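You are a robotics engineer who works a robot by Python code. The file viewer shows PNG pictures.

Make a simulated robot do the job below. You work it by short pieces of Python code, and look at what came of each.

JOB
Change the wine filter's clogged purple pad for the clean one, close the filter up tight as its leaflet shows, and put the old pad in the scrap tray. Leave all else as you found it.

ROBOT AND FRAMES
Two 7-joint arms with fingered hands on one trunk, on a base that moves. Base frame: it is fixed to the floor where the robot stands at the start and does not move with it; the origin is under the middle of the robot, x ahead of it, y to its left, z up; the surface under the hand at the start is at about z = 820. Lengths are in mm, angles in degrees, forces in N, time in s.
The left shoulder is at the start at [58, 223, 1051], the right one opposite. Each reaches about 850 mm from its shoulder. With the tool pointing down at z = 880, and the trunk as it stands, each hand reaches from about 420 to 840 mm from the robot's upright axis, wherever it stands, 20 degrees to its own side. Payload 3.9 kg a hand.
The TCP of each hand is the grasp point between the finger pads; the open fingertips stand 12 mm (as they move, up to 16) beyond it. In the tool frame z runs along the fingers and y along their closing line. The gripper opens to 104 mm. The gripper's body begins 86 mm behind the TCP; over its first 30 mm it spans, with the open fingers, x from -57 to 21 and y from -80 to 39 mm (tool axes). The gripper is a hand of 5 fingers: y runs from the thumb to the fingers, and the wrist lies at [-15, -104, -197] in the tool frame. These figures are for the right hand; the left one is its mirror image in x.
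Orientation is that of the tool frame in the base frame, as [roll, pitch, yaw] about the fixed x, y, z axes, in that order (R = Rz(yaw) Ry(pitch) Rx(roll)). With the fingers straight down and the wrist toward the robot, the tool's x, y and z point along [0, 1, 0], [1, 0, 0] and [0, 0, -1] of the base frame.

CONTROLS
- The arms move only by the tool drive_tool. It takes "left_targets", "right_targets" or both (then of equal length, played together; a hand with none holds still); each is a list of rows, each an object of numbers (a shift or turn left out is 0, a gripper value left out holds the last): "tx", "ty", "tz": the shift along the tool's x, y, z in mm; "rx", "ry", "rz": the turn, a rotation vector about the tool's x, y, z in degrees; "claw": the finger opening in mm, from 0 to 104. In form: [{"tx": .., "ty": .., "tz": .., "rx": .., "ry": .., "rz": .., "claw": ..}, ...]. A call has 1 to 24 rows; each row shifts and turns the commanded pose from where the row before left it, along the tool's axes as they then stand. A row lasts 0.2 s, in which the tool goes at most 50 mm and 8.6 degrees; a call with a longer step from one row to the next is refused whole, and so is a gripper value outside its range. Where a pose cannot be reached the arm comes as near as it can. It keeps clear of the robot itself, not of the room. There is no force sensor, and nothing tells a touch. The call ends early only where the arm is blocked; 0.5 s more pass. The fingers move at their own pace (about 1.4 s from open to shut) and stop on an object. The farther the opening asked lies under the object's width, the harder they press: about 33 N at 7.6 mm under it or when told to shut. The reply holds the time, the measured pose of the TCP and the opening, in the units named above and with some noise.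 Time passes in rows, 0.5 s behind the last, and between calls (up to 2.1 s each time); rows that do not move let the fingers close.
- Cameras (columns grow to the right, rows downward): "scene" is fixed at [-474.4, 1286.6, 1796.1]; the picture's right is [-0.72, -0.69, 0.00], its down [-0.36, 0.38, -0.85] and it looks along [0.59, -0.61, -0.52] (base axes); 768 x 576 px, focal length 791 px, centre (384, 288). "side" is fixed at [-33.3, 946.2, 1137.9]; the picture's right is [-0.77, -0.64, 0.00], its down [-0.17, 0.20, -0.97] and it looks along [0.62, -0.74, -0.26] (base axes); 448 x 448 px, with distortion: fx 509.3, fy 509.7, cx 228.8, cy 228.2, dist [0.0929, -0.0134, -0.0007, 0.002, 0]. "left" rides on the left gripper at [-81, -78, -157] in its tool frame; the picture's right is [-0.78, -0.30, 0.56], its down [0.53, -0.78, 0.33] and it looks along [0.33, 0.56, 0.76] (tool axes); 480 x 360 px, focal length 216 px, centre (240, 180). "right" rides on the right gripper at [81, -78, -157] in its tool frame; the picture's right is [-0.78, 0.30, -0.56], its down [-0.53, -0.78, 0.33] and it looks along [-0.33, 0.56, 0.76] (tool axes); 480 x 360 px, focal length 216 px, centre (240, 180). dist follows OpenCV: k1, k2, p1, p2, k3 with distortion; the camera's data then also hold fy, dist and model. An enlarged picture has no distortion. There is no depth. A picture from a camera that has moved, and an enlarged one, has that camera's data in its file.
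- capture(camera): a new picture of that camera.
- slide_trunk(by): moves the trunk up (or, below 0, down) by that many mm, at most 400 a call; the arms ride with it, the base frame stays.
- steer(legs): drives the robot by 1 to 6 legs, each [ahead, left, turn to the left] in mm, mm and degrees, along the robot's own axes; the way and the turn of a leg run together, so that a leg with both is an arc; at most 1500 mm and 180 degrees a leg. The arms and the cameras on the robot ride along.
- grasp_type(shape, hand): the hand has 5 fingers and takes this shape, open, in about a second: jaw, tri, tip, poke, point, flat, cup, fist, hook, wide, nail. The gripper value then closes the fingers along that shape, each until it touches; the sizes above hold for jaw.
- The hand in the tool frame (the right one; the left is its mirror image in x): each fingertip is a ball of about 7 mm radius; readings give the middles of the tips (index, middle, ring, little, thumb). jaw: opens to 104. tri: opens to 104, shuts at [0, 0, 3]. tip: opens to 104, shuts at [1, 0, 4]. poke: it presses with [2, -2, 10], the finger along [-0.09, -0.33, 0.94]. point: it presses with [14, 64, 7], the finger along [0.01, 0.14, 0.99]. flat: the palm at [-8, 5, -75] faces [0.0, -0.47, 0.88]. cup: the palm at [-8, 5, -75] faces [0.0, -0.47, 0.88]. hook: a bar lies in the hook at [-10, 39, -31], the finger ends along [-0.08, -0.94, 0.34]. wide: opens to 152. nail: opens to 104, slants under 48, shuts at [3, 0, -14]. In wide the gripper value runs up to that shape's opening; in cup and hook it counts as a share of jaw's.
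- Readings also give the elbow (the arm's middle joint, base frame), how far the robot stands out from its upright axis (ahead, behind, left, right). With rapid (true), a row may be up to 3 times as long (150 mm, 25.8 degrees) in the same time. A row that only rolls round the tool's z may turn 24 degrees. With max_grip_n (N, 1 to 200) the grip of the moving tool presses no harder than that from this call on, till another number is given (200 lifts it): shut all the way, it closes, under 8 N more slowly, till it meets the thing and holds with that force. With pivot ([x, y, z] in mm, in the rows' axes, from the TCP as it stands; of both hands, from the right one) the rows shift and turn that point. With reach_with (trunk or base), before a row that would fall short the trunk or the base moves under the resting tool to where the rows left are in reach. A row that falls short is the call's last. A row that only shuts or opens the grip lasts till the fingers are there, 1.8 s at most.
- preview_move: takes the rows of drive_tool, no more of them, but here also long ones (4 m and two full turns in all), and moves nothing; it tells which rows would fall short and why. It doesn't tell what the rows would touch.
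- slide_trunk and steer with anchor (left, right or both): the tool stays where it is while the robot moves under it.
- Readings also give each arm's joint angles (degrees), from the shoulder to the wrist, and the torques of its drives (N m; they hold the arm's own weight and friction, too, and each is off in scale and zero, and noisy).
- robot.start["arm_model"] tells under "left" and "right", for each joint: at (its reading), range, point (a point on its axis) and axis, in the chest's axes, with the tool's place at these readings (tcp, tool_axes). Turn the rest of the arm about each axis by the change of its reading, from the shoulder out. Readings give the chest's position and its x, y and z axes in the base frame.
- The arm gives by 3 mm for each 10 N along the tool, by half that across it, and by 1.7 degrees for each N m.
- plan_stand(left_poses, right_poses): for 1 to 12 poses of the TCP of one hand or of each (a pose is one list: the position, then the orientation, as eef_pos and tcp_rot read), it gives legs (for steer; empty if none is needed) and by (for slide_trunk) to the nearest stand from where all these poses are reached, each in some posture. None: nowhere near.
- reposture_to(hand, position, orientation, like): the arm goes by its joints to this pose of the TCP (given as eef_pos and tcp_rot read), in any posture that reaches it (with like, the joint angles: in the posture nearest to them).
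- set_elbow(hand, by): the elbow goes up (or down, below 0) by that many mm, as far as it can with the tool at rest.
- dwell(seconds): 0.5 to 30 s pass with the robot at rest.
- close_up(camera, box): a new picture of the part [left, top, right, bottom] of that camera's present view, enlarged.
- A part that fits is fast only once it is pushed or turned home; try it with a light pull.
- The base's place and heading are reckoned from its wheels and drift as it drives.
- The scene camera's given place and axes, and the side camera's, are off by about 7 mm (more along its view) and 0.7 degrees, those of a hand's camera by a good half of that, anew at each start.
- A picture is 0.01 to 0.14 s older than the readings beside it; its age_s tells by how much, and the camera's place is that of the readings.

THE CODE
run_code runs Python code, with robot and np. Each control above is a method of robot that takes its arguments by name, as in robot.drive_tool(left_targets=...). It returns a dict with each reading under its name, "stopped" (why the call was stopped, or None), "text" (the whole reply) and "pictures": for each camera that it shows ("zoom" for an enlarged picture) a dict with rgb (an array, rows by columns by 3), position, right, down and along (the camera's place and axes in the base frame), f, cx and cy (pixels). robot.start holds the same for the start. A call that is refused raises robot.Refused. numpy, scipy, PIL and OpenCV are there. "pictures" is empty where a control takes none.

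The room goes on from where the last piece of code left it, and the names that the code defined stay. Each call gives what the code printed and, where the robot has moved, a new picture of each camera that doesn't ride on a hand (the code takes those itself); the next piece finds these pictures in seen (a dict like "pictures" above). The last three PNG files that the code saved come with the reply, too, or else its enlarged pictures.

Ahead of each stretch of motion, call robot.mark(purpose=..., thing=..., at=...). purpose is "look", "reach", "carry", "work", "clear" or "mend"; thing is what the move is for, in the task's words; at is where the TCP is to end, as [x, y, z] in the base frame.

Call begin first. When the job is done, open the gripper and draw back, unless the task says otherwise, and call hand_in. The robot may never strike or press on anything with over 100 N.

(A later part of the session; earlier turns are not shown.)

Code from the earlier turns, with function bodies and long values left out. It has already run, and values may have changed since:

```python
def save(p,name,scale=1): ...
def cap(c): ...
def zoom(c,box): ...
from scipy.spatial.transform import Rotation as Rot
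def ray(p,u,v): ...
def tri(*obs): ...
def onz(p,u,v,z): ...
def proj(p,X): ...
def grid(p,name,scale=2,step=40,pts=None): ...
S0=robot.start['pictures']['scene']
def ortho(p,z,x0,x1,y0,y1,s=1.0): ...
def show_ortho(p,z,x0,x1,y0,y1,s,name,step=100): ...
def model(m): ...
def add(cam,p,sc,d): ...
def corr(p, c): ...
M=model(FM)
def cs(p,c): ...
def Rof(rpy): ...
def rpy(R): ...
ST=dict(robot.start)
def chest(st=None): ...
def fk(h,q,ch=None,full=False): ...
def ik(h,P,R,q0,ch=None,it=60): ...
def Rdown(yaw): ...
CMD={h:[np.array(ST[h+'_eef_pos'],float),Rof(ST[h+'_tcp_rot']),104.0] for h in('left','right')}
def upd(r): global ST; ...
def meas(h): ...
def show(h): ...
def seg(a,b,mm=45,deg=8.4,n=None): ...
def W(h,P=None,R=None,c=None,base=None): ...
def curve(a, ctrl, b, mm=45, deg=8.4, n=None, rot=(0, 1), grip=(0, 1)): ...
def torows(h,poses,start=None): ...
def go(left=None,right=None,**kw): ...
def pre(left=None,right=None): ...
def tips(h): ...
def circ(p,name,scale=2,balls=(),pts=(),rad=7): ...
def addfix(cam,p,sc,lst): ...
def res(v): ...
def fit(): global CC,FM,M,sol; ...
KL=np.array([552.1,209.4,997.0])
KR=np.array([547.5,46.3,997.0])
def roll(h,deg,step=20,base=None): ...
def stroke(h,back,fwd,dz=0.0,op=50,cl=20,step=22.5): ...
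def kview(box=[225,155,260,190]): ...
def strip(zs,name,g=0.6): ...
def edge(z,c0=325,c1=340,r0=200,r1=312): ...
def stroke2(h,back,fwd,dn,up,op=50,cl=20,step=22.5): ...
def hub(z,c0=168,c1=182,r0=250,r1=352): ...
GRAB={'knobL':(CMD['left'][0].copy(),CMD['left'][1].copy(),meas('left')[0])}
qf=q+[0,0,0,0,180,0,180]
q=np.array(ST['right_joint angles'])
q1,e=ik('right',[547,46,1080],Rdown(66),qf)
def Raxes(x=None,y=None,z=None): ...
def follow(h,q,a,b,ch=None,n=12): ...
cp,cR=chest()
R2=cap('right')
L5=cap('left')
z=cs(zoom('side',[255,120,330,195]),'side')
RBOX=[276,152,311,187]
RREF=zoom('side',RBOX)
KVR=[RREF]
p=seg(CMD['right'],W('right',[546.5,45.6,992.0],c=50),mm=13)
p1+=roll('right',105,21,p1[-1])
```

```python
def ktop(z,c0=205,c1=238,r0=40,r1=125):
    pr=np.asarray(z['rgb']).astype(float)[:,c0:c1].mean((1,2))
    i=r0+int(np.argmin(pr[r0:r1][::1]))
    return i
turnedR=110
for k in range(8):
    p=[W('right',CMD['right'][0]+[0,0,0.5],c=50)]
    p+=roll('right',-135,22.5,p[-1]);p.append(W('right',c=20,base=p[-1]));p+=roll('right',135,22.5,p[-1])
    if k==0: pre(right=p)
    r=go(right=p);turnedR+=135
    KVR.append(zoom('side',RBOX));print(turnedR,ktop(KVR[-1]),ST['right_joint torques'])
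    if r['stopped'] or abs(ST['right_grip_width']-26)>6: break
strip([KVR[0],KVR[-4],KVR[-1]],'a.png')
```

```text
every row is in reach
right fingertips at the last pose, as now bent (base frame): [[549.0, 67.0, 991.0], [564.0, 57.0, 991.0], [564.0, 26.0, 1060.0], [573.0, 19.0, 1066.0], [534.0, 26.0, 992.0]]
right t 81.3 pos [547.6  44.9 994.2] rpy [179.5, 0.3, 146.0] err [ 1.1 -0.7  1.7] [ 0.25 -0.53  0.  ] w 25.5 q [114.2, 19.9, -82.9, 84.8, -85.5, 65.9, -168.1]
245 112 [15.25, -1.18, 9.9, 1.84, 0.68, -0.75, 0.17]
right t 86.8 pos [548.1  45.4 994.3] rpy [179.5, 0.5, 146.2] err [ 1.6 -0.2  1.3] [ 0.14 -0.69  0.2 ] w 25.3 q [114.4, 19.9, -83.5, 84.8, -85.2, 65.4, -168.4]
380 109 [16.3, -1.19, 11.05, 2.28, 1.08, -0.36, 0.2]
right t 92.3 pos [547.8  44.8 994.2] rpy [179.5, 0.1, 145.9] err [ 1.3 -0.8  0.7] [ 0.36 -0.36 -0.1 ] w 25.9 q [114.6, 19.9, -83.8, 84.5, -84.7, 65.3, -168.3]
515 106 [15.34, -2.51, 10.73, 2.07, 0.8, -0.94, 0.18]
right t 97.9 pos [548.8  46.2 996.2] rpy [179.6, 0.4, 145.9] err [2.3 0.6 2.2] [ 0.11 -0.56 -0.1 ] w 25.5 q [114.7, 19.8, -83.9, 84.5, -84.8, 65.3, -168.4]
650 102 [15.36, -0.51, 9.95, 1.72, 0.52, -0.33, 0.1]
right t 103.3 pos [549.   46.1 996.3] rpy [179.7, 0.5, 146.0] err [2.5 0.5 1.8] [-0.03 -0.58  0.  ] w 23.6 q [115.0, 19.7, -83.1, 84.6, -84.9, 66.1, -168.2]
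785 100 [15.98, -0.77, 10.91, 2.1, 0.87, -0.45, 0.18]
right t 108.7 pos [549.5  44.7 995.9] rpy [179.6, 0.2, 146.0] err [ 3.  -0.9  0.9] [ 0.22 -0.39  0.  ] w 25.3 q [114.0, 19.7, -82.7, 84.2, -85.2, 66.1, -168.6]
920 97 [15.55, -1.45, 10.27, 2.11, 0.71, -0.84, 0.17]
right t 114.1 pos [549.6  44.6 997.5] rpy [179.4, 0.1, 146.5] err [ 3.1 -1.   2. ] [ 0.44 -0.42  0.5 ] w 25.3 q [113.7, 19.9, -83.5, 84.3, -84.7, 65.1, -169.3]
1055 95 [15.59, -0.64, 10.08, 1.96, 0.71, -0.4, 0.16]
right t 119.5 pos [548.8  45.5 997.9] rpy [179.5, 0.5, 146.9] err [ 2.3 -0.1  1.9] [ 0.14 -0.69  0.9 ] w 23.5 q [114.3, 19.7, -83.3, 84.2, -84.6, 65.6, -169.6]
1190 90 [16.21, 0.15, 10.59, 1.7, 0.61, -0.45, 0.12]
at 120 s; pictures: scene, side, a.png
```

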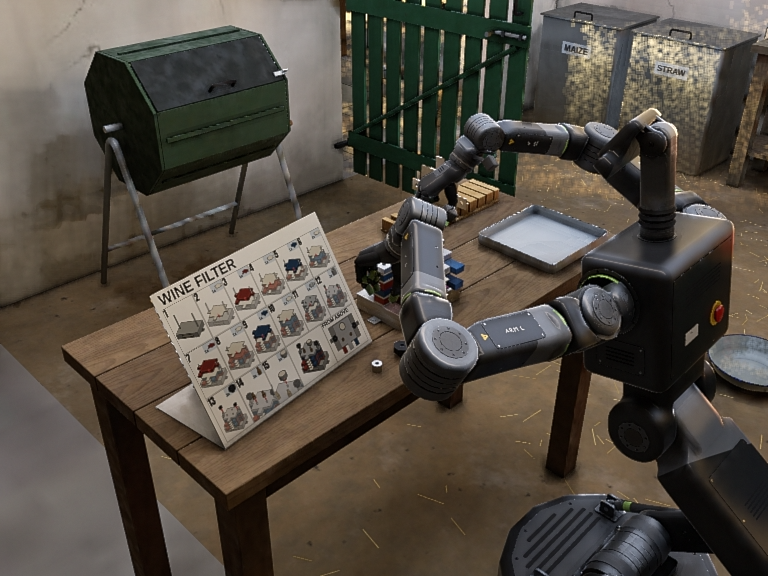

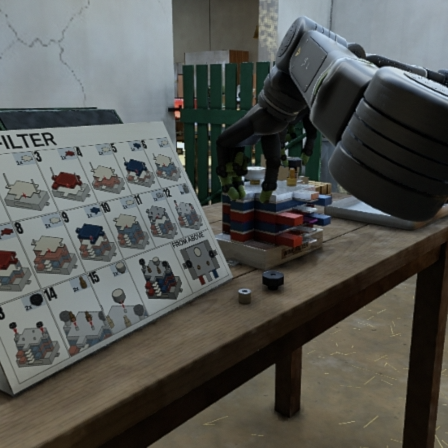

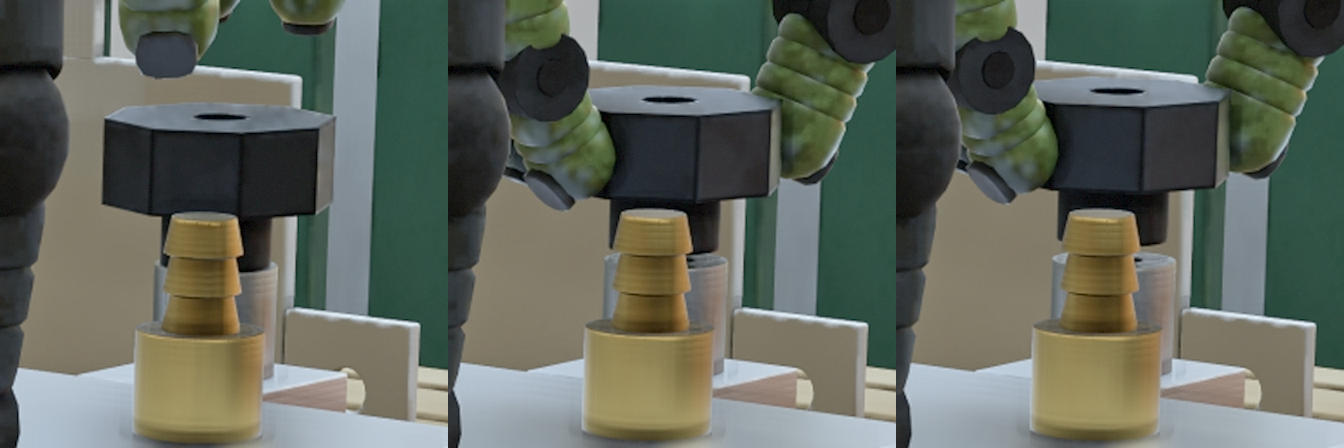

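```python
for k in range(3):
    p=stroke2('right',-135,135,-0.5 if k==0 else 2.8,3.3)
    r=go(right=p);turnedR+=135
    KVR.append(zoom('side',RBOX));d=ktop(KVR[-2])-ktop(KVR[-1]);print(turnedR,d,ST['right_joint torques'])
    if r['stopped'] or not 1<=d<=7: break
strip(KVR[-3:],'a.png')
```

```text
right t 125.1 pos [548.   45.5 998.7] rpy [179.8, 0.2, 146.4] err [ 1.5 -0.1 -1.1] [ 0.05 -0.28  0.4 ] w 26.2 q [114.4, 19.6, -83.1, 84.0, -84.5, 66.2, -169.1]
1325 2 [19.16, -0.45, 13.76, 1.08, 0.39, -1.64, 0.21]
right t 129.8 pos [ 547.1   45.6 1002.3] rpy [179.4, 0.6, 146.6] err [0.6 0.  2. ] [ 0.17 -0.83  0.6 ] w 23.7 q [114.2, 19.6, -83.0, 84.0, -84.7, 65.9, -169.5]
1460 17 [16.39, 0.08, 10.46, 1.46, 0.31, -0.28, 0.15]
at 130 s; pictures: scene, side, a.png
```

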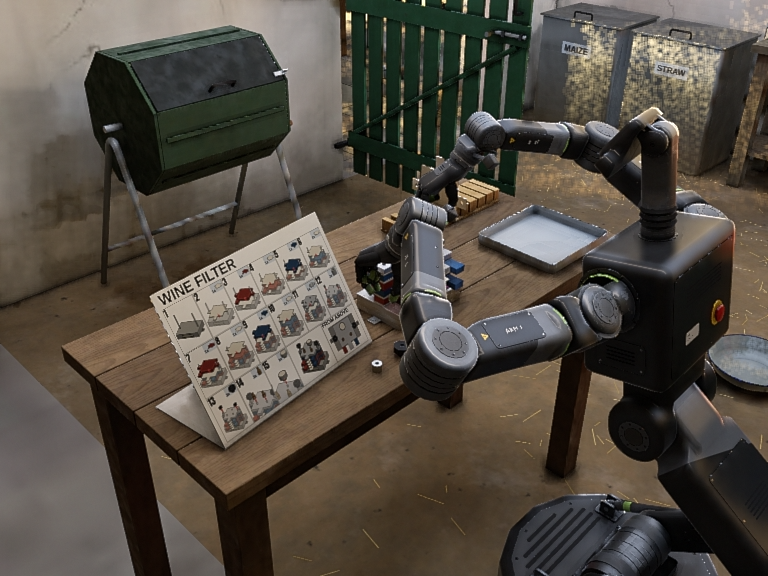

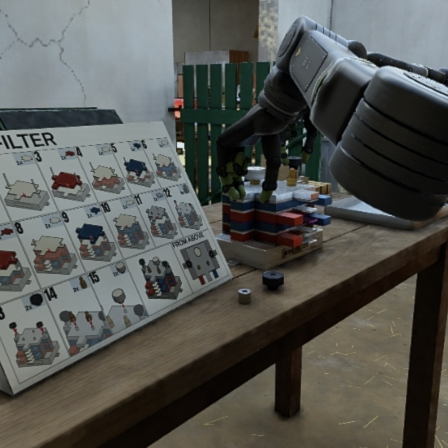

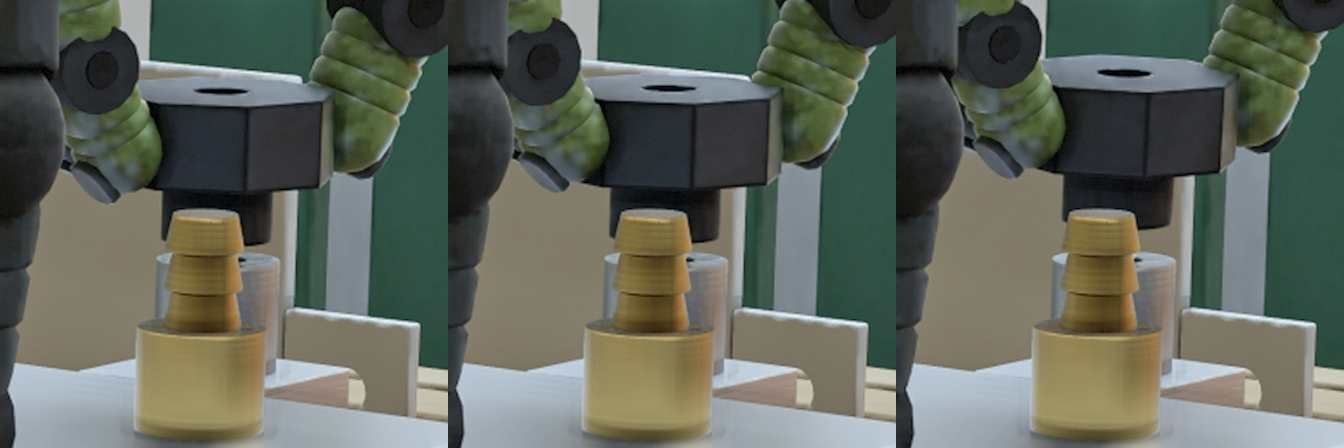

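```python
robot.mark(purpose='carry',thing='right knob',at=[530,-95,842])
a=CMD['right'];p=seg(a,W('right',a[0]+[0,0,16]),mm=8)
p+=curve(p[-1],[[546,40,1060],[530,-95,1060]],W('right',[530,-95,862],Rdown(90)),mm=36,rot=(0,0.9))
p+=seg(p[-1],W('right',[530,-95,840.0],Rdown(90)),mm=5.5)
go(right=p);print(ST['right_joint torques'])
GRAB['knobR']=(CMD['right'][0].copy(),CMD['right'][1].copy(),meas('right')[0])
z=zoom('right',[190,170,290,260]);save(z,'a.png',2)
```

```text
right t 133.1 pos [531.8 -95.9 841.2] rpy [-179.8, -0.2, 90.7] err [ 1.8 -0.9  1.2] [0.2 0.2 0.7] w 24.2 q [108.5, 35.6, -101.6, 112.4, -123.0, 74.0, -96.6]
[12.96, -1.12, 8.57, 1.43, -0.33, -0.26, 0.1]
at 133 s; pictures: scene, side, a.png
```

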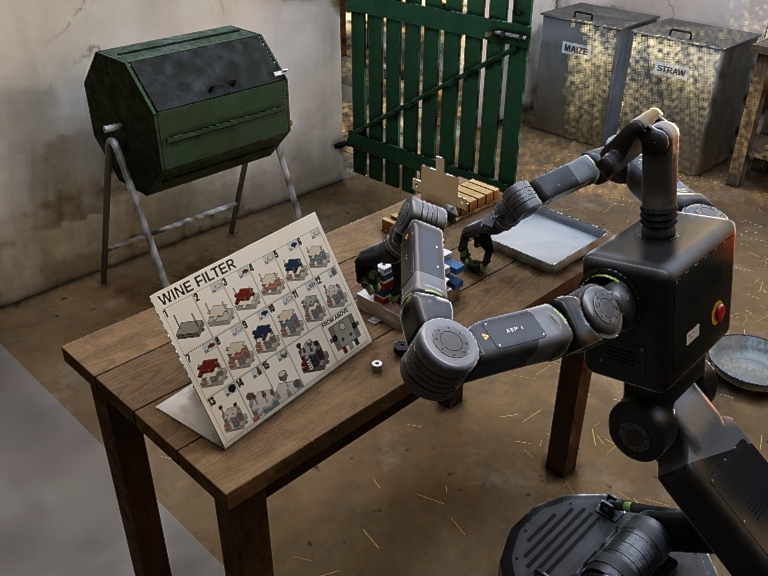

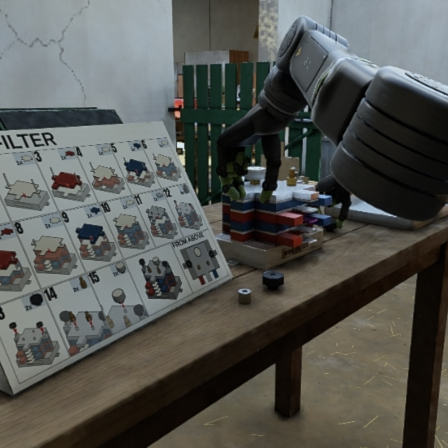

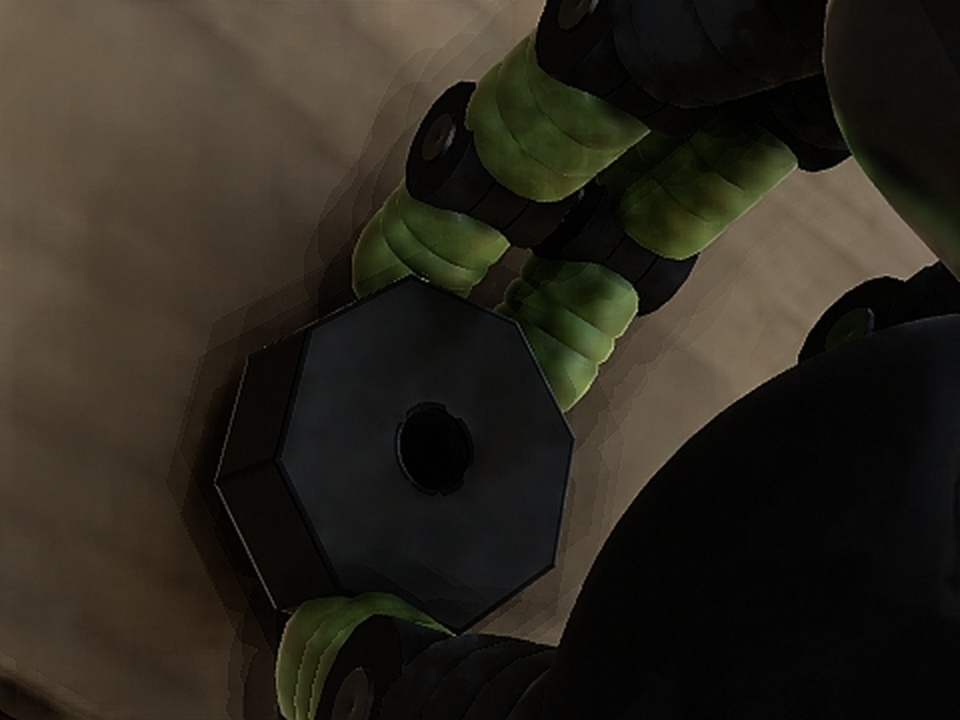

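```python
robot.mark(purpose='clear',thing='right knob',at=[530,-95,880])
p=[W('right',CMD['right'][0]+[0,0,-0.5],c=48)]*2
p+=seg(p[-1],W('right',[530,-95,875],base=p[-1]),mm=18)
go(right=p)
robot.mark(purpose='reach',thing='right spacer',at=[546.5,46.3,969])
p=curve(CMD['right'],[[530,-95,1010],[545,46.3,1070]],W('right',[545,46.6,990],c=38),mm=42)
go(right=p)
R3=cap('right');circ(cs(R3,'right'),'c.png',2,tips('right'),list(M.values()))
z=cs(zoom('right',[180,170,280,270]),'right');circ(z,'b.png',2,tips('right'),[[547.5,46.3,983.5],[547.5,46.3,973]])
z=cs(zoom('side',[255,120,330,195]),'side');circ(z,'a.png',2,tips('right'),[[547.5,46.3,983.5]])
```

```text
right t 135.4 pos [531.5 -96.3 875.2] rpy [-179.7, -0.2, 90.7] err [ 1.5 -1.3  0.2] [0.2 0.3 0.7] w 47.5 q [112.7, 35.7, -100.2, 112.3, -117.9, 75.5, -98.6]
right t 137.9 pos [544.9  45.  992.5] rpy [179.8, 0.0, 90.3] err [-0.1 -1.6  2.5] [ 0.  -0.2  0.3] w 38.5 q [124.0, 10.7, -93.6, 89.4, -103.1, 83.7, -100.4]
at 138 s; pictures: scene, side, c.png, b.png, a.png
```

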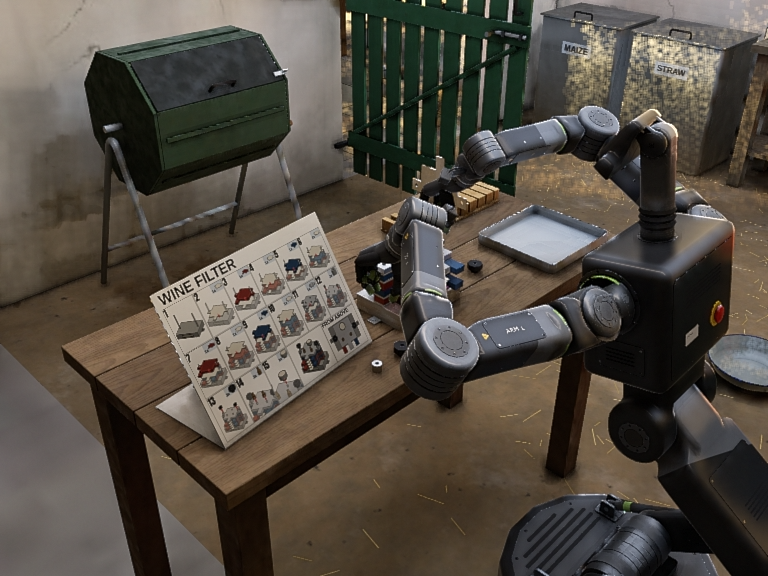

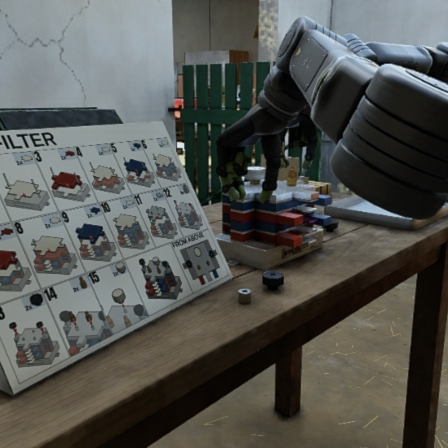

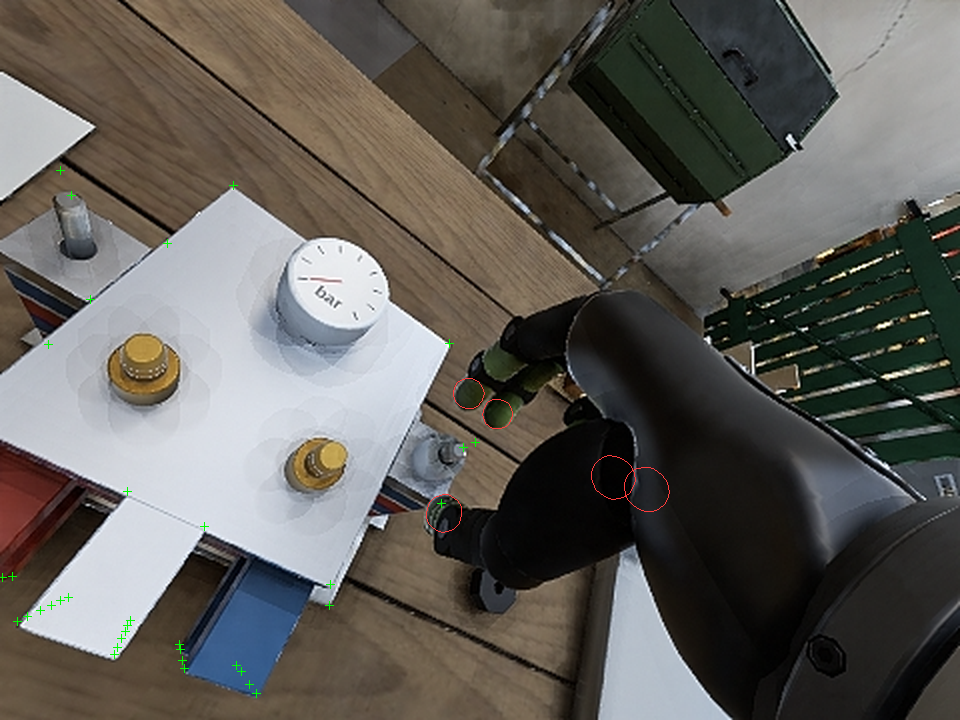

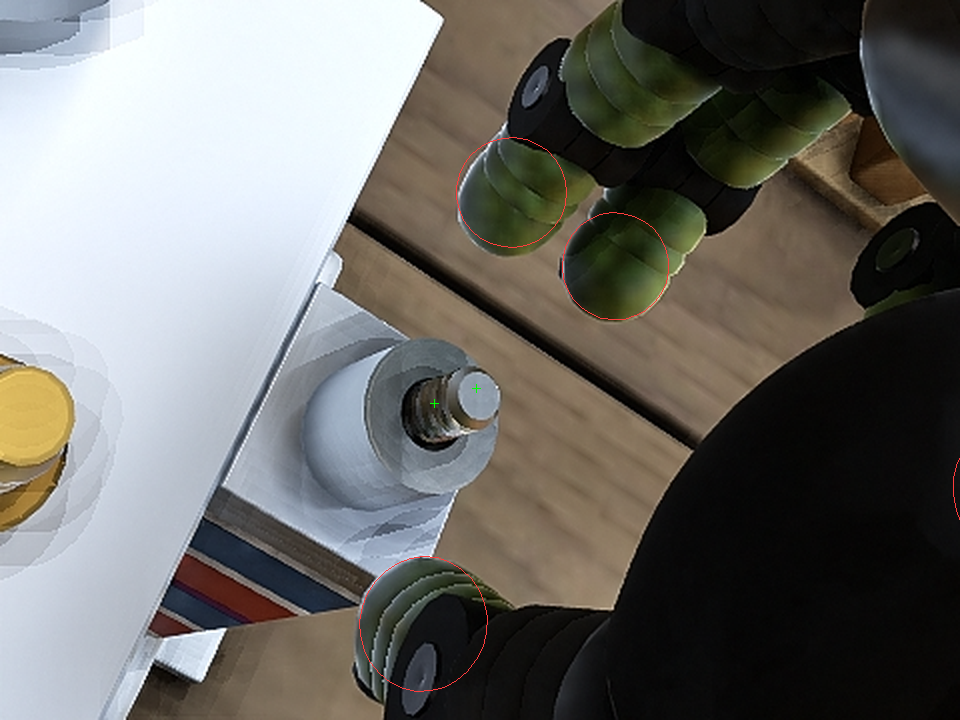

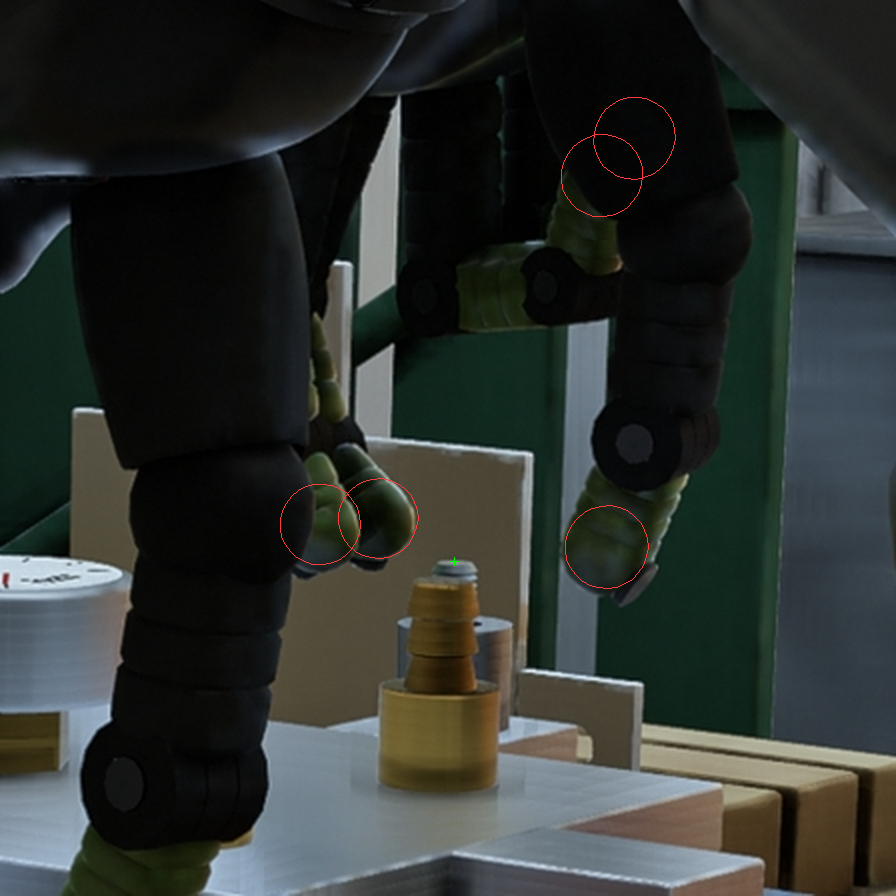

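```python
p=seg(CMD['right'],W('right',[545.4,47.0,967.3]),mm=12)
p.append(W('right',c=5,base=p[-1]))
go(right=p,max_grip_n=15);print(ST['right_fingertips'],ST['right_joint torques'])
GRAB['spR0']=(CMD['right'][0].copy(),CMD['right'][1].copy(),meas('right')[0])
robot.mark(purpose='carry',thing='right spacer',at=[455,-95,834])
go(right=seg(CMD['right'],W('right',CMD['right'][0]+[0,0,36]),mm=9));print(ST['right_fingertips'],ST['right_joint torques'])
SPZR=zoom('right',[195,185,265,245]);save(SPZR,'c.png',2)
z=cs(zoom('side',[255,120,330,195]),'side');circ(z,'a.png',2,tips('right'),[[547.5,46.3,983.5]])
```

```text
right t 140.2 pos [545.2  46.3 968.5] rpy [179.8, 0.0, 90.3] err [-0.2 -0.7  1.2] [ 0.  -0.2  0.3] w 12.7 q [122.2, 10.8, -95.0, 91.0, -105.1, 82.4, -98.3]
[[9.2, 11.9, 4.0], [-9.7, 11.4, 3.2], [-25.0, -7.0, -58.8], [-36.0, -7.9, -66.0], [0.1, -11.5, 2.6]] [15.64, 1.65, 9.32, 0.74, -0.32, -0.11, 0.11]
right t 141.5 pos [ 545.3   46.6 1004.9] rpy [179.8, 0.0, 90.3] err [-0.1 -0.4  1.6] [ 0.  -0.2  0.3] w 13.0 q [125.1, 10.2, -92.6, 87.9, -101.9, 84.7, -101.8]
[[8.7, 12.6, 4.3], [-9.7, 11.4, 3.2], [-24.8, -5.3, -65.2], [-36.9, -6.2, -69.6], [-0.7, -12.6, 2.2]] [14.84, 1.54, 8.59, 0.1, -0.62, -0.28, 0.1]
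at 141 s; pictures: scene, side, c.png, a.png
```

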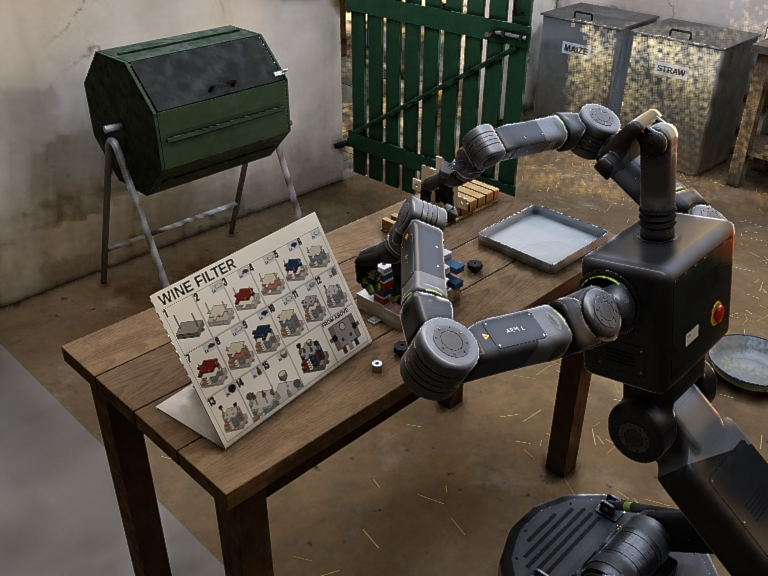

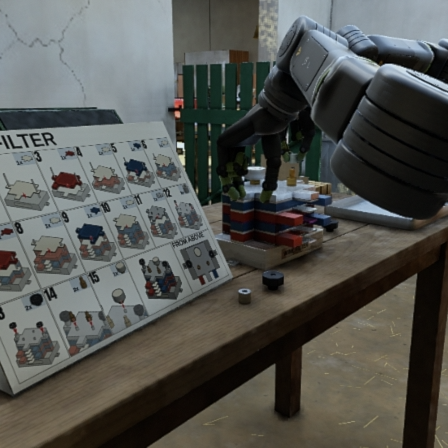

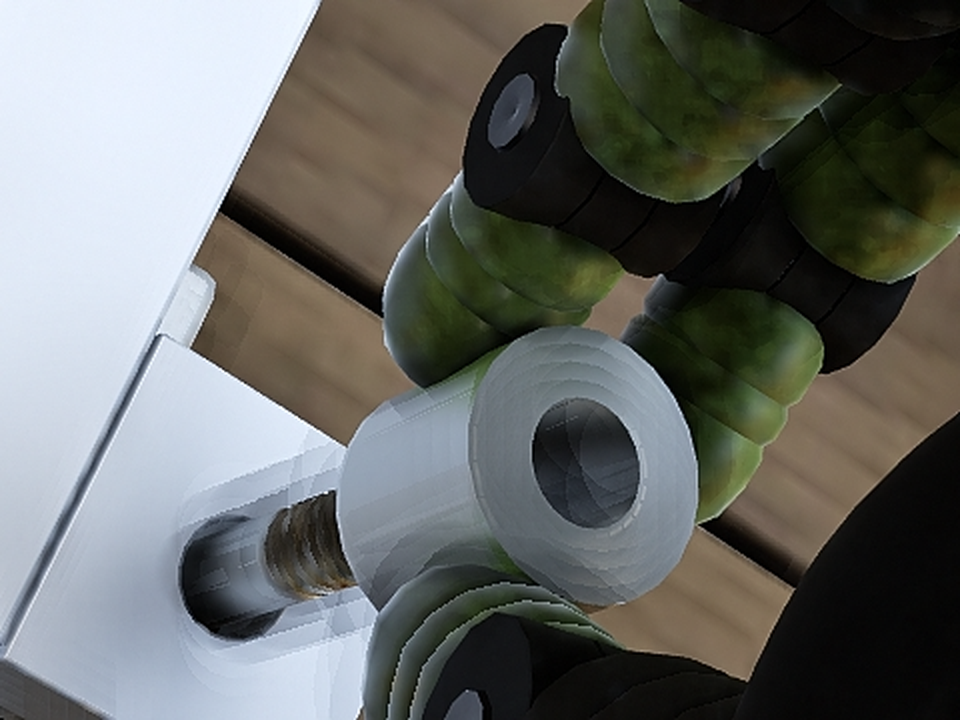

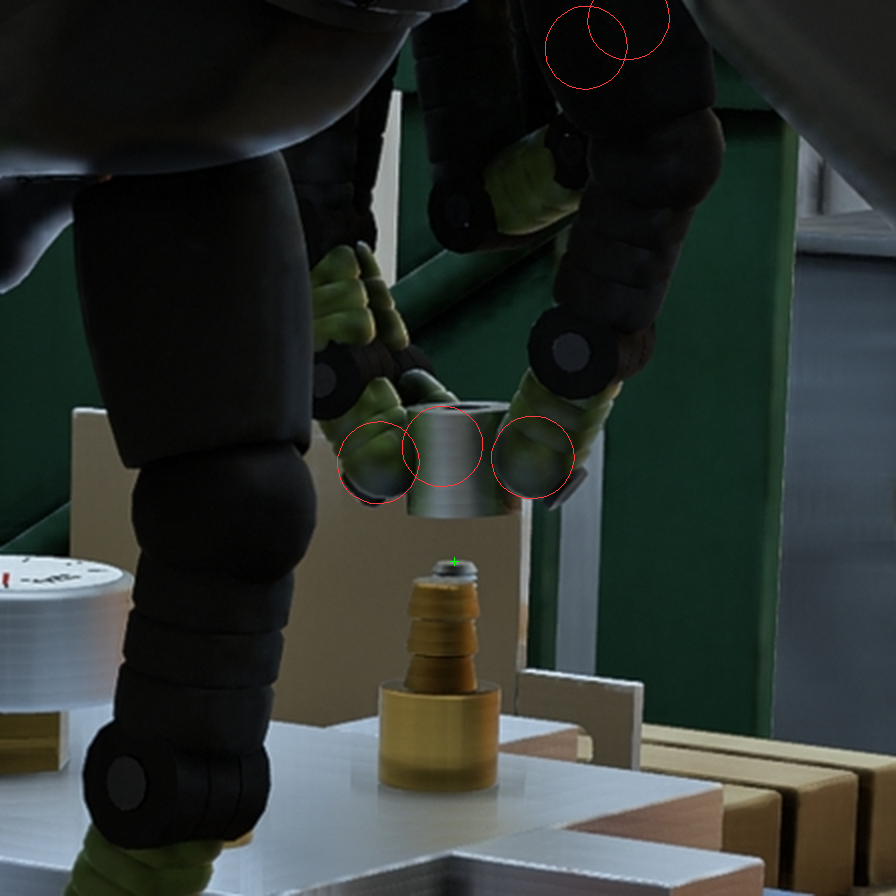

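```python
p=curve(CMD['right'],[[520,10,1025],[455,-95,1020]],W('right',[455,-95,852]),mm=40)
p+=seg(p[-1],W('right',[455,-95,831.0]),mm=6)
go(right=p);print(ST['right_joint torques'])
GRAB['spR']=(CMD['right'][0].copy(),CMD['right'][1].copy(),meas('right')[0])
robot.mark(purpose='clear',thing='right spacer',at=[460,-90,900])
p=[W('right',CMD['right'][0]+[0,0,0.5],c=36)]*2
p+=seg(p[-1],W('right',[455,-95,900],base=p[-1]),mm=25)
go(right=p)
R4=cap('right');circ(cs(R4,'right'),'a.png',2,tips('right'),list(M.values()))
print(ST['chest position'],ST['chest axes'],ST['left_elbow'],ST['right_elbow'])
```

```text
right t 143.9 pos [455.4 -96.6 833.9] rpy [179.8, 0.0, 90.3] err [ 0.4 -1.6  2.9] [ 0.  -0.2  0.3] w 12.9 q [110.1, 38.2, -103.6, 128.7, -126.2, 81.0, -84.2]
[12.05, 0.04, 8.11, 1.83, -0.55, 0.02, 0.15]
right t 146.4 pos [454.8 -96.4 903. ] rpy [179.8, 0.0, 90.3] err [-0.2 -1.4  3. ] [ 0.  -0.2  0.3] w 34.3 q [117.6, 39.0, -97.7, 127.7, -114.4, 83.8, -89.1]
[21.4, 1.6, 1052.8] [[0.9849, -0.0002, -0.1734], [0.0, 1.0, -0.001], [0.1734, 0.001, 0.9849]] [119.9, 539.4, 1099.4] [315.6, -412.6, 1124.9]
at 146 s; pictures: scene, side, a.png
```

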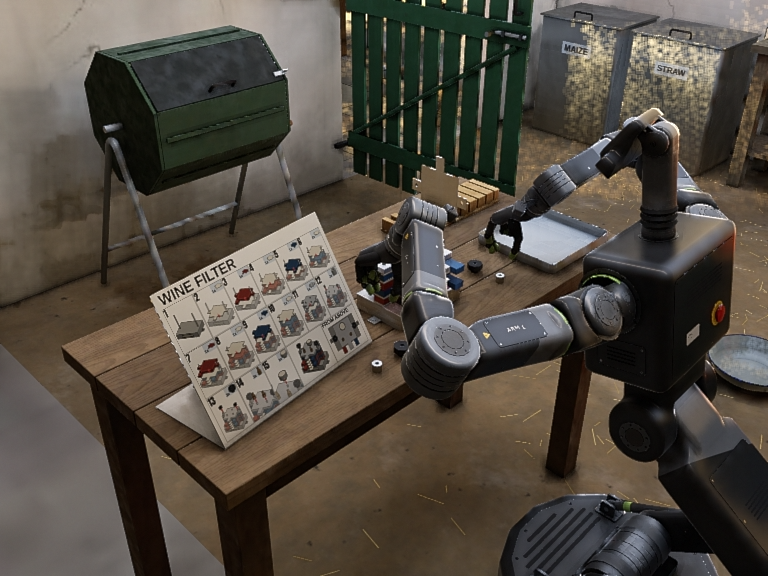

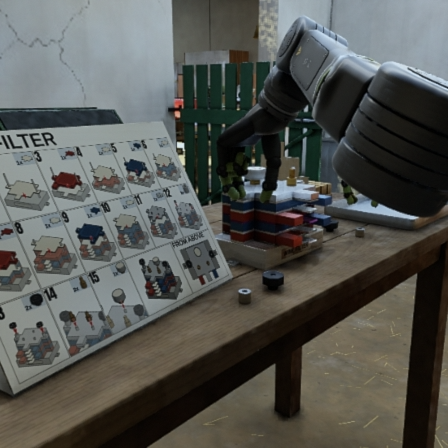

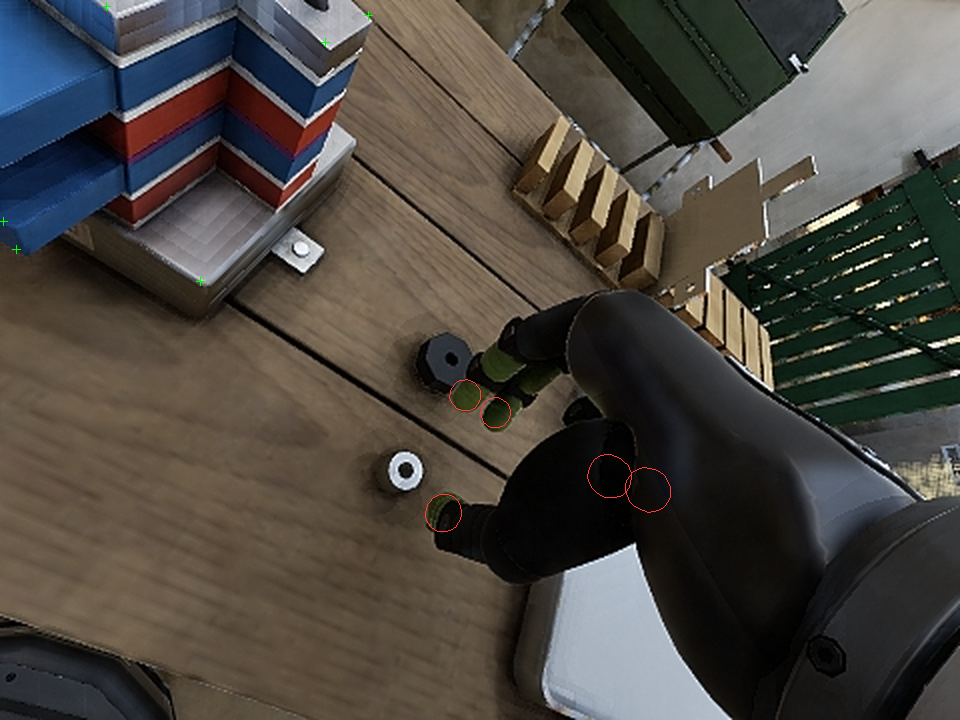

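```python
def Rz(d): return Rot.from_euler('z',d,degrees=True).as_matrix()
def Rx(d): return Rot.from_euler('x',d,degrees=True).as_matrix()
def Ry(d): return Rot.from_euler('y',d,degrees=True).as_matrix()
TILT=18
def ear(h,C,yaw,zb,c=None,back=0,v0=84.5,zc=10.3):
    s=1 if h=='left' else -1
    R=Rz(yaw)@Rx(-s*TILT)@Rdown(90)@Rx(2.0)
    P=np.r_[C[0],C[1],zb]+Rz(yaw)@np.array([0,s*v0,zc])-R[:,2]*(3.5+back)
    return [P,R,c]
FC=np.array([549.4,127.5]);FY=-1.6;ZB=903.5
for h in('left','right'):
    e=ear(h,FC,FY,ZB);print(h,e[0],e[1][:,2],'thumb',e[0]+e[1]@[0,-22,2.4],'idx',e[0]+e[1]@[(-8.5 if h=='left' else 8.5),22,3.8],'mid',e[0]+e[1]@[(8.5 if h=='left' else -8.5),22,3.8])
def segd(p,a,b):
    t=np.clip((p-a)@(b-a)/((b-a)@(b-a)),0,1);return np.linalg.norm(p-a-t*(b-a))
LEAF=[np.array([496,303,823.])+t*np.array([147,12,260.])+[0,dy,0] for t in np.linspace(0,1,30) for dy in(0,20,40,70,100,140)]
RODS=[np.array([552,209.4,z]) for z in(983,960,940)]+[np.array([547,46,z]) for z in(983,960,940)]
def clear(h,q,ch=None):
    P,R,pts,ax=fk(h,q,ch,True)
    return round(min(segd(p,pts[3],pts[5]) for p in LEAF)),round(min(segd(p,pts[3],pts[5]) for p in RODS)),pts[3].round(0),pts[5].round(0)
cp,cR=chest()
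for dx,dz in((0,0),(100,0),(100,80)):
  ch=(cp+[dx,0,dz],cR)
  for h in('left','right'):
    q=np.array(ST[h+'_joint angles']);a=[*fk(h,q,ch),0]
    for lab,C,zb in(('grip',FC,ZB),('up',FC,1000),('over',[745,70],1000),('down',[745,70],820)):
        b=ear(h,C,FY,zb,0);q,w=follow(h,q,a,b,ch,n=8);a=b
        print(dx,dz,h,lab,q.round(0),round(w,1),clear(h,q,ch))
```

```text
left [551.91 213.04 917.13] [-0.04 -0.31 -0.95] thumb [529.84 213.16 915.58] idx [573.49 202.94 915.41] mid [573.94 219.1  910.16]
right [547.13  41.95 917.13] [-0.03  0.31 -0.95] thumb [525.08  43.07 915.58] idx [569.24  50.83 915.41] mid [568.79  34.67 910.16]
0 0 left grip [ 127.   58. -115.  107.   87.  -49.   56.] 0.0 (174, 175, array([ 230.,  492., 1126.]), array([ 457.,  292., 1103.]))
0 0 left up [ 136.   56. -110.  101.   98.  -60.   50.] 0.0 (221, 251, array([ 225.,  483., 1158.]), array([ 457.,  292., 1200.]))
0 0 left over [ 118.   17. -102.   35.  111.  -62.   20.] 0.0 (133, 201, array([ 363.,  303., 1141.]), array([ 652.,  235., 1200.]))
0 0 left down [ 104.   23. -107.   47.  106.  -42.   25.] 0.0 (60, 74, array([ 368.,  332., 1062.]), array([ 652.,  235., 1020.]))
0 0 right grip [ 110.   21.  -92.  100. -114.   69.  -88.] 0.0 (388, 174, array([ 367., -324., 1101.]), array([ 448.,  -32., 1103.]))
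0 0 right up [ 118.   20.  -86.   94. -103.   76.  -95.] 0.0 (415, 251, array([ 357., -316., 1148.]), array([ 448.,  -32., 1200.]))
0 0 right over [ 113.    2.  -83.   30.  -95.   66. -143.] 0.0 (421, 260, array([ 378., -214., 1122.]), array([ 643.,  -89., 1200.]))
0 0 right down [  97.    8.  -89.   44. -103.   51. -133.] 0.0 (403, 170, array([ 386., -249., 1031.]), array([ 643.,  -89., 1020.]))
100 0 left grip [ 134.   71. -117.  128.   80.  -55.   66.] 0.0 (174, 175, array([ 266.,  528., 1109.]), array([ 457.,  292., 1103.]))
100 0 left up [ 144.   68. -109.  122.   96.  -66.   60.] 0.0 (221, 251, array([ 266.,  520., 1140.]), array([ 457.,  292., 1200.]))
100 0 left over [ 128.   37. -108.   77.  102.  -57.   45.] 0.0 (127, 223, array([ 403.,  405., 1170.]), array([ 652.,  235., 1200.]))
100 0 left down [ 114.   38. -117.   84.   86.  -37.   56.] 0.0 (40, 97, array([ 421.,  413., 1102.]), array([ 652.,  235., 1020.]))
100 0 right grip [ 112.   23.  -91.  120. -116.   78.  -71.] 0.0 (388, 174, array([ 460., -334., 1113.]), array([ 448.,  -32., 1103.]))
100 0 right up [ 121.   23.  -83.  114. -102.   83.  -79.] 0.0 (415, 251, array([ 446., -332., 1162.]), array([ 448.,  -32., 1200.]))
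100 0 right over [ 114.   21.  -85.   75. -101.   71. -116.] 0.0 (421, 273, array([ 462., -321., 1127.]), array([ 643.,  -89., 1200.]))
100 0 right down [  99.   24.  -93.   82. -117.   56. -105.] 0.0 (403, 170, array([ 467., -335., 1041.]), array([ 643.,  -89., 1020.]))
100 80 left grip [ 124.   71. -123.  129.   64.  -46.   74.] 0.0 (174, 175, array([ 277.,  527., 1168.]), array([ 457.,  292., 1103.]))
100 80 left up [ 136.   71. -116.  128.   83.  -57.   65.] 0.0 (221, 251, array([ 265.,  527., 1194.]), array([ 457.,  292., 1200.]))
100 80 left over [ 122.   39. -112.   83.   96.  -48.   49.] 0.0 (134, 235, array([ 409.,  414., 1221.]), array([ 652.,  235., 1200.]))
100 80 left down [ 106.   36. -120.   81.   78.  -29.   61.] 0.0 (44, 101, array([ 433.,  403., 1145.]), array([ 652.,  235., 1020.]))
100 80 right grip [ 103.   23.  -98.  121. -130.   75.  -67.] 0.0 (388, 174, array([ 468., -331., 1142.]), array([ 447.,  -32., 1103.]))
100 80 right up [ 113.   23.  -89.  119. -114.   79.  -73.] 0.0 (415, 251, array([ 459., -334., 1198.]), array([ 448.,  -32., 1200.]))
100 80 right over [ 108.   23.  -90.   80. -107.   64. -110.] 0.0 (421, 273, array([ 465., -333., 1172.]), array([ 643.,  -89., 1200.]))
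100 80 right down [  92.   22.  -98.   79. -124.   49. -102.] 0.0 (403, 170, array([ 467., -328., 1082.]), array([ 643.,  -89., 1020.]))
at 146 s; pictures: none, as the robot has not moved
```

```python
Zr=zoom('right',[245,40,415,200]);save(Zr,'a.png',2)
Zs=zoom('scene',[372,148,512,253]);save(Zs,'b.png',1.3)
Zsd=zoom('side',[250,130,330,210]);save(Zsd,'c.png',2)
```

```text
at 146 s; pictures: a.png, b.png, c.png
```

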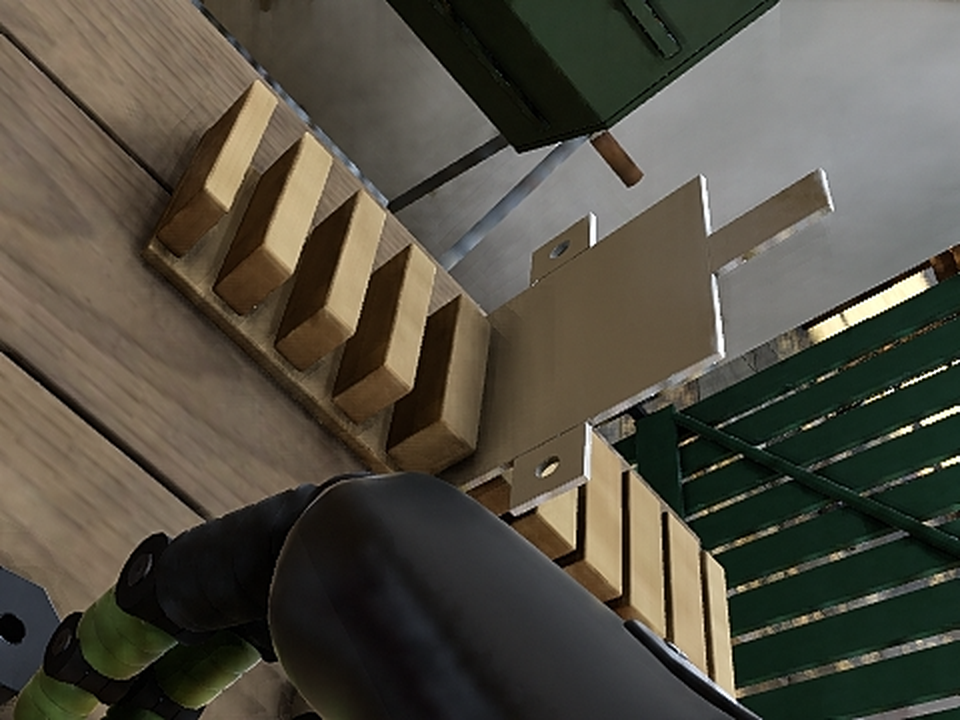

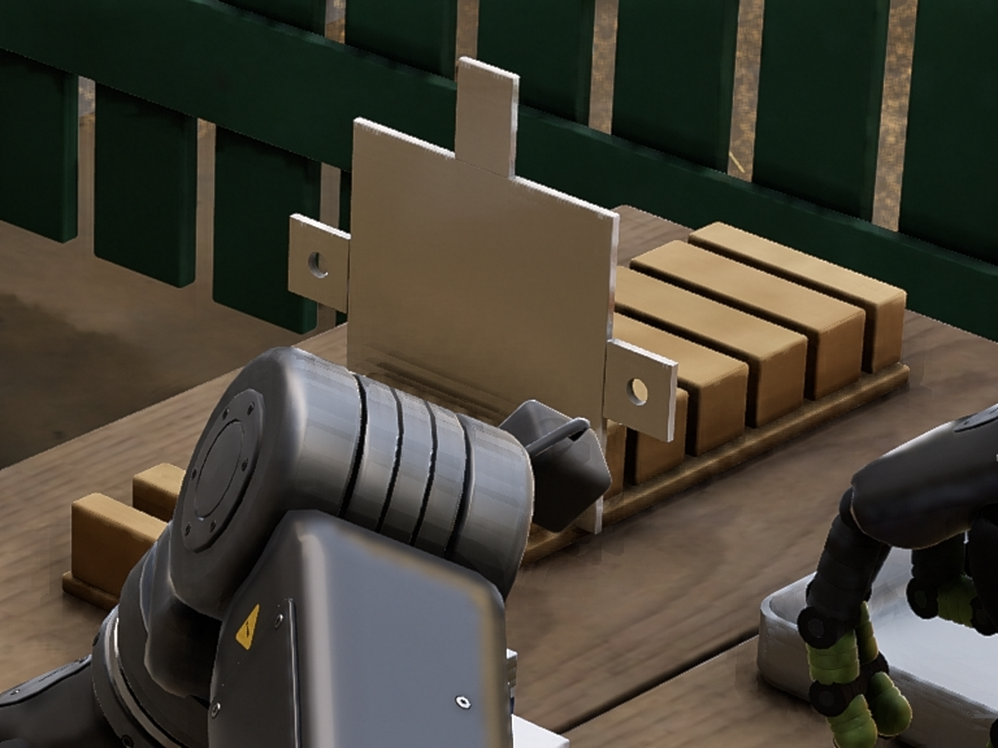

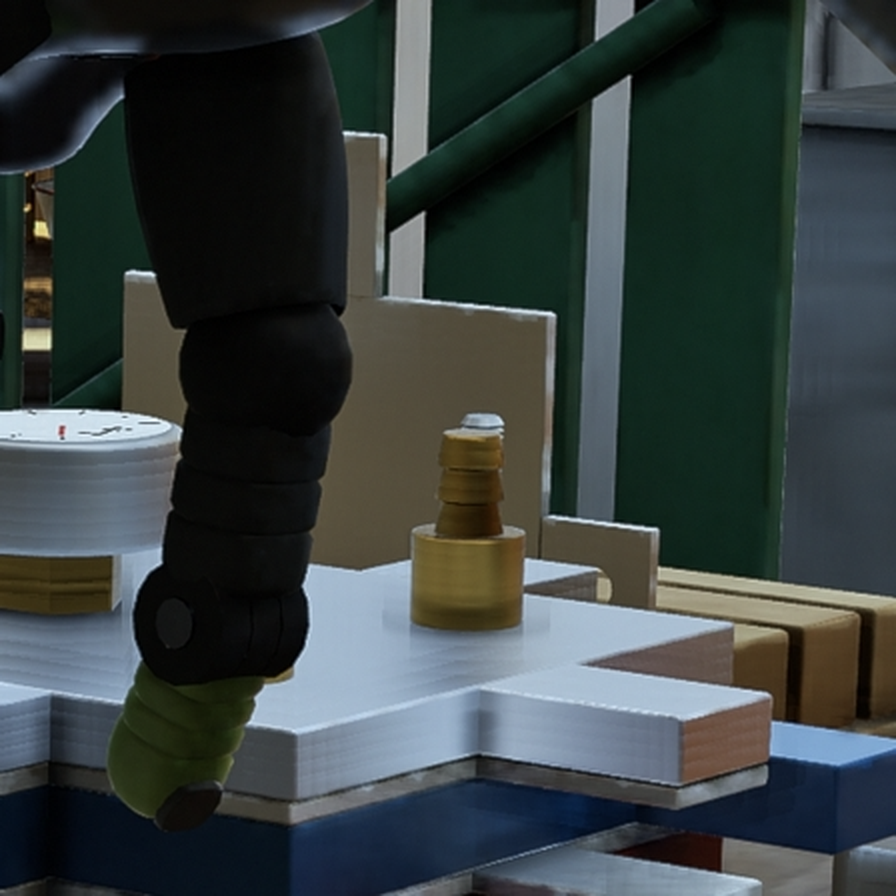

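```python
a,b,c=cs(Zr,'right'),cs(Zs,'scene'),cs(Zsd,'side')
PADP={}
for k,(pa,pb,pc) in {'tabFar':((808,175),(458,62),None),'tabNear':((828,210),(514,80),(380,137)),'cornFar':((697,177),(354,123),(124,274)),'cornNear':((717,357),(613,218),(549,317)),
  'holeFar':((560,249),(317,265),None),'holeNear':((547,467),(637,391),None),'earNear':((583,482),(673,367),(651,533)),'slatFar':((256,80),(73,502),None)}.items():
    o=[(a,pa[0]/2,pa[1]/2),(b,pb[0]/1.3,pb[1]/1.3)]+([(c,pc[0]/2,pc[1]/2)] if pc else [])
    X,e=tri(*o);PADP[k]=X;print(k,X,e)
print('base corner',onz(a,143/2,256/2,820),'slat near',onz(a,203/2,190/2,PADP['slatFar'][2]))
print('tray',[onz(cs(S0,'scene'),u,v,850).round(0) for u,v in((479,233),(534,205),(607,232),(553,264))])
```

```text
tabFar [ 807.11 -262.16  992.65] [0.9, 0.9]
tabNear [ 776.81 -260.14  996.03] [1.0, 0.9, 1.4]
cornFar [ 855.09 -260.21  956.13] [1.1, 0.5, 1.4]
cornNear [ 725.21 -258.57  955.89] [1.2, 0.9, 1.2]
holeFar [ 873.49 -261.27  890.58] [0.0, 0.0]
holeNear [ 710.41 -258.27  889.99] [0.1, 0.1]
earNear [ 693.28 -258.35  905.72] [1.5, 0.9, 1.4]
slatFar [843.72 -91.48 856.9 ] [0.8, 0.8]
base corner [738.96 -89.29 820.  ] slat near [742.83 -88.92 856.9 ]
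tray [array([ 614., -215.,  850.]), array([ 608., -455.,  850.]), array([ 377., -450.,  850.]), array([ 384., -209.,  850.])]
at 146 s; pictures: none, as the robot has not moved
```

```python
BI={'left':np.array([-1.3,0.0,1.8]),'right':np.array([0.0,-1.0,1.8])}
def eb(h,C,yaw,zb,c,back=0,**k):
    e=ear(h,C,yaw,zb,c,back,**k);e[0]=e[0]-BI[h];return e
robot.mark(purpose='reach',thing="red plate's ears",at=list(ear('left',FC,FY,ZB)[0]))
eL=eb('left',FC,FY,ZB,50,50);eR=eb('right',FC,FY,ZB,50,50)
pl=curve(CMD['left'],[[480,270,1030],eL[0]+[0,0,60]],eL,n=9)
pr=curve(CMD['right'],[[460,-90,1010],eR[0]+[0,-5,70]],eR,n=9)
pre(left=pl,right=pr)
go(left=pl,right=pr,max_grip_n=200)
def both(scale=2,box=None):
    out=[]
    for h,b in(('left',[190,140,350,300]),('right',[130,140,290,300])):
        z=zoom(h,b);out.append(z)
    return out
zl,zr=both()
M2=dict(M)
circ(cs(zl,'left'),'a.png',2,tips('left')[:2]+tips('left')[4:],[M[k]+[0,0,1.2] for k in('eLof','eLon','eLin','farL','nearL')]+[[552,209.4,983.5]])
circ(cs(zr,'right'),'b.png',2,tips('right')[:2]+tips('right')[4:],[M[k]+[0,0,1.2] for k in('eRof','eRon','farR','nearR')]+[[546.8,45.8,983.5]])
z=cs(zoom('side',[190,110,310,230]),'side');circ(z,'c.png',2,tips('left')[:2]+tips('left')[4:])
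print(ST['left_elbow'],ST['right_elbow'])
```

```text
every row is in reach
left fingertips at the last pose, as now bent (base frame): [[579.0, 218.0, 963.0], [580.0, 234.0, 958.0], [551.0, 269.0, 1010.0], [550.0, 282.0, 1013.0], [529.0, 228.0, 963.0]]
right fingertips at the last pose, as now bent (base frame): [[573.0, 36.0, 964.0], [573.0, 19.0, 958.0], [542.0, -15.0, 1011.0], [541.0, -27.0, 1013.0], [522.0, 28.0, 963.0]]
left t 149.3 pos [554.1 227.8 964.8] rpy [-178.2, 18.1, 88.6] err [-1.29 -0.63  1.95] [-0.1  -0.19  0.26] w 49.5 q [130.0, 59.6, -109.6, 104.2, 92.8, -55.8, 50.7]
right t 149.3 pos [549.4  27.  966.3] rpy [-178.1, -18.0, 88.9] err [ 0.95 -0.46  3.45] [-0.   -0.1   0.47] w 49.6 q [116.6, 23.7, -91.4, 99.2, -106.5, 70.1, -92.4]
[218.3, 498.5, 1132.2] [353.1, -333.6, 1131.5]
at 149 s; pictures: scene, side, a.png, b.png, c.png
```

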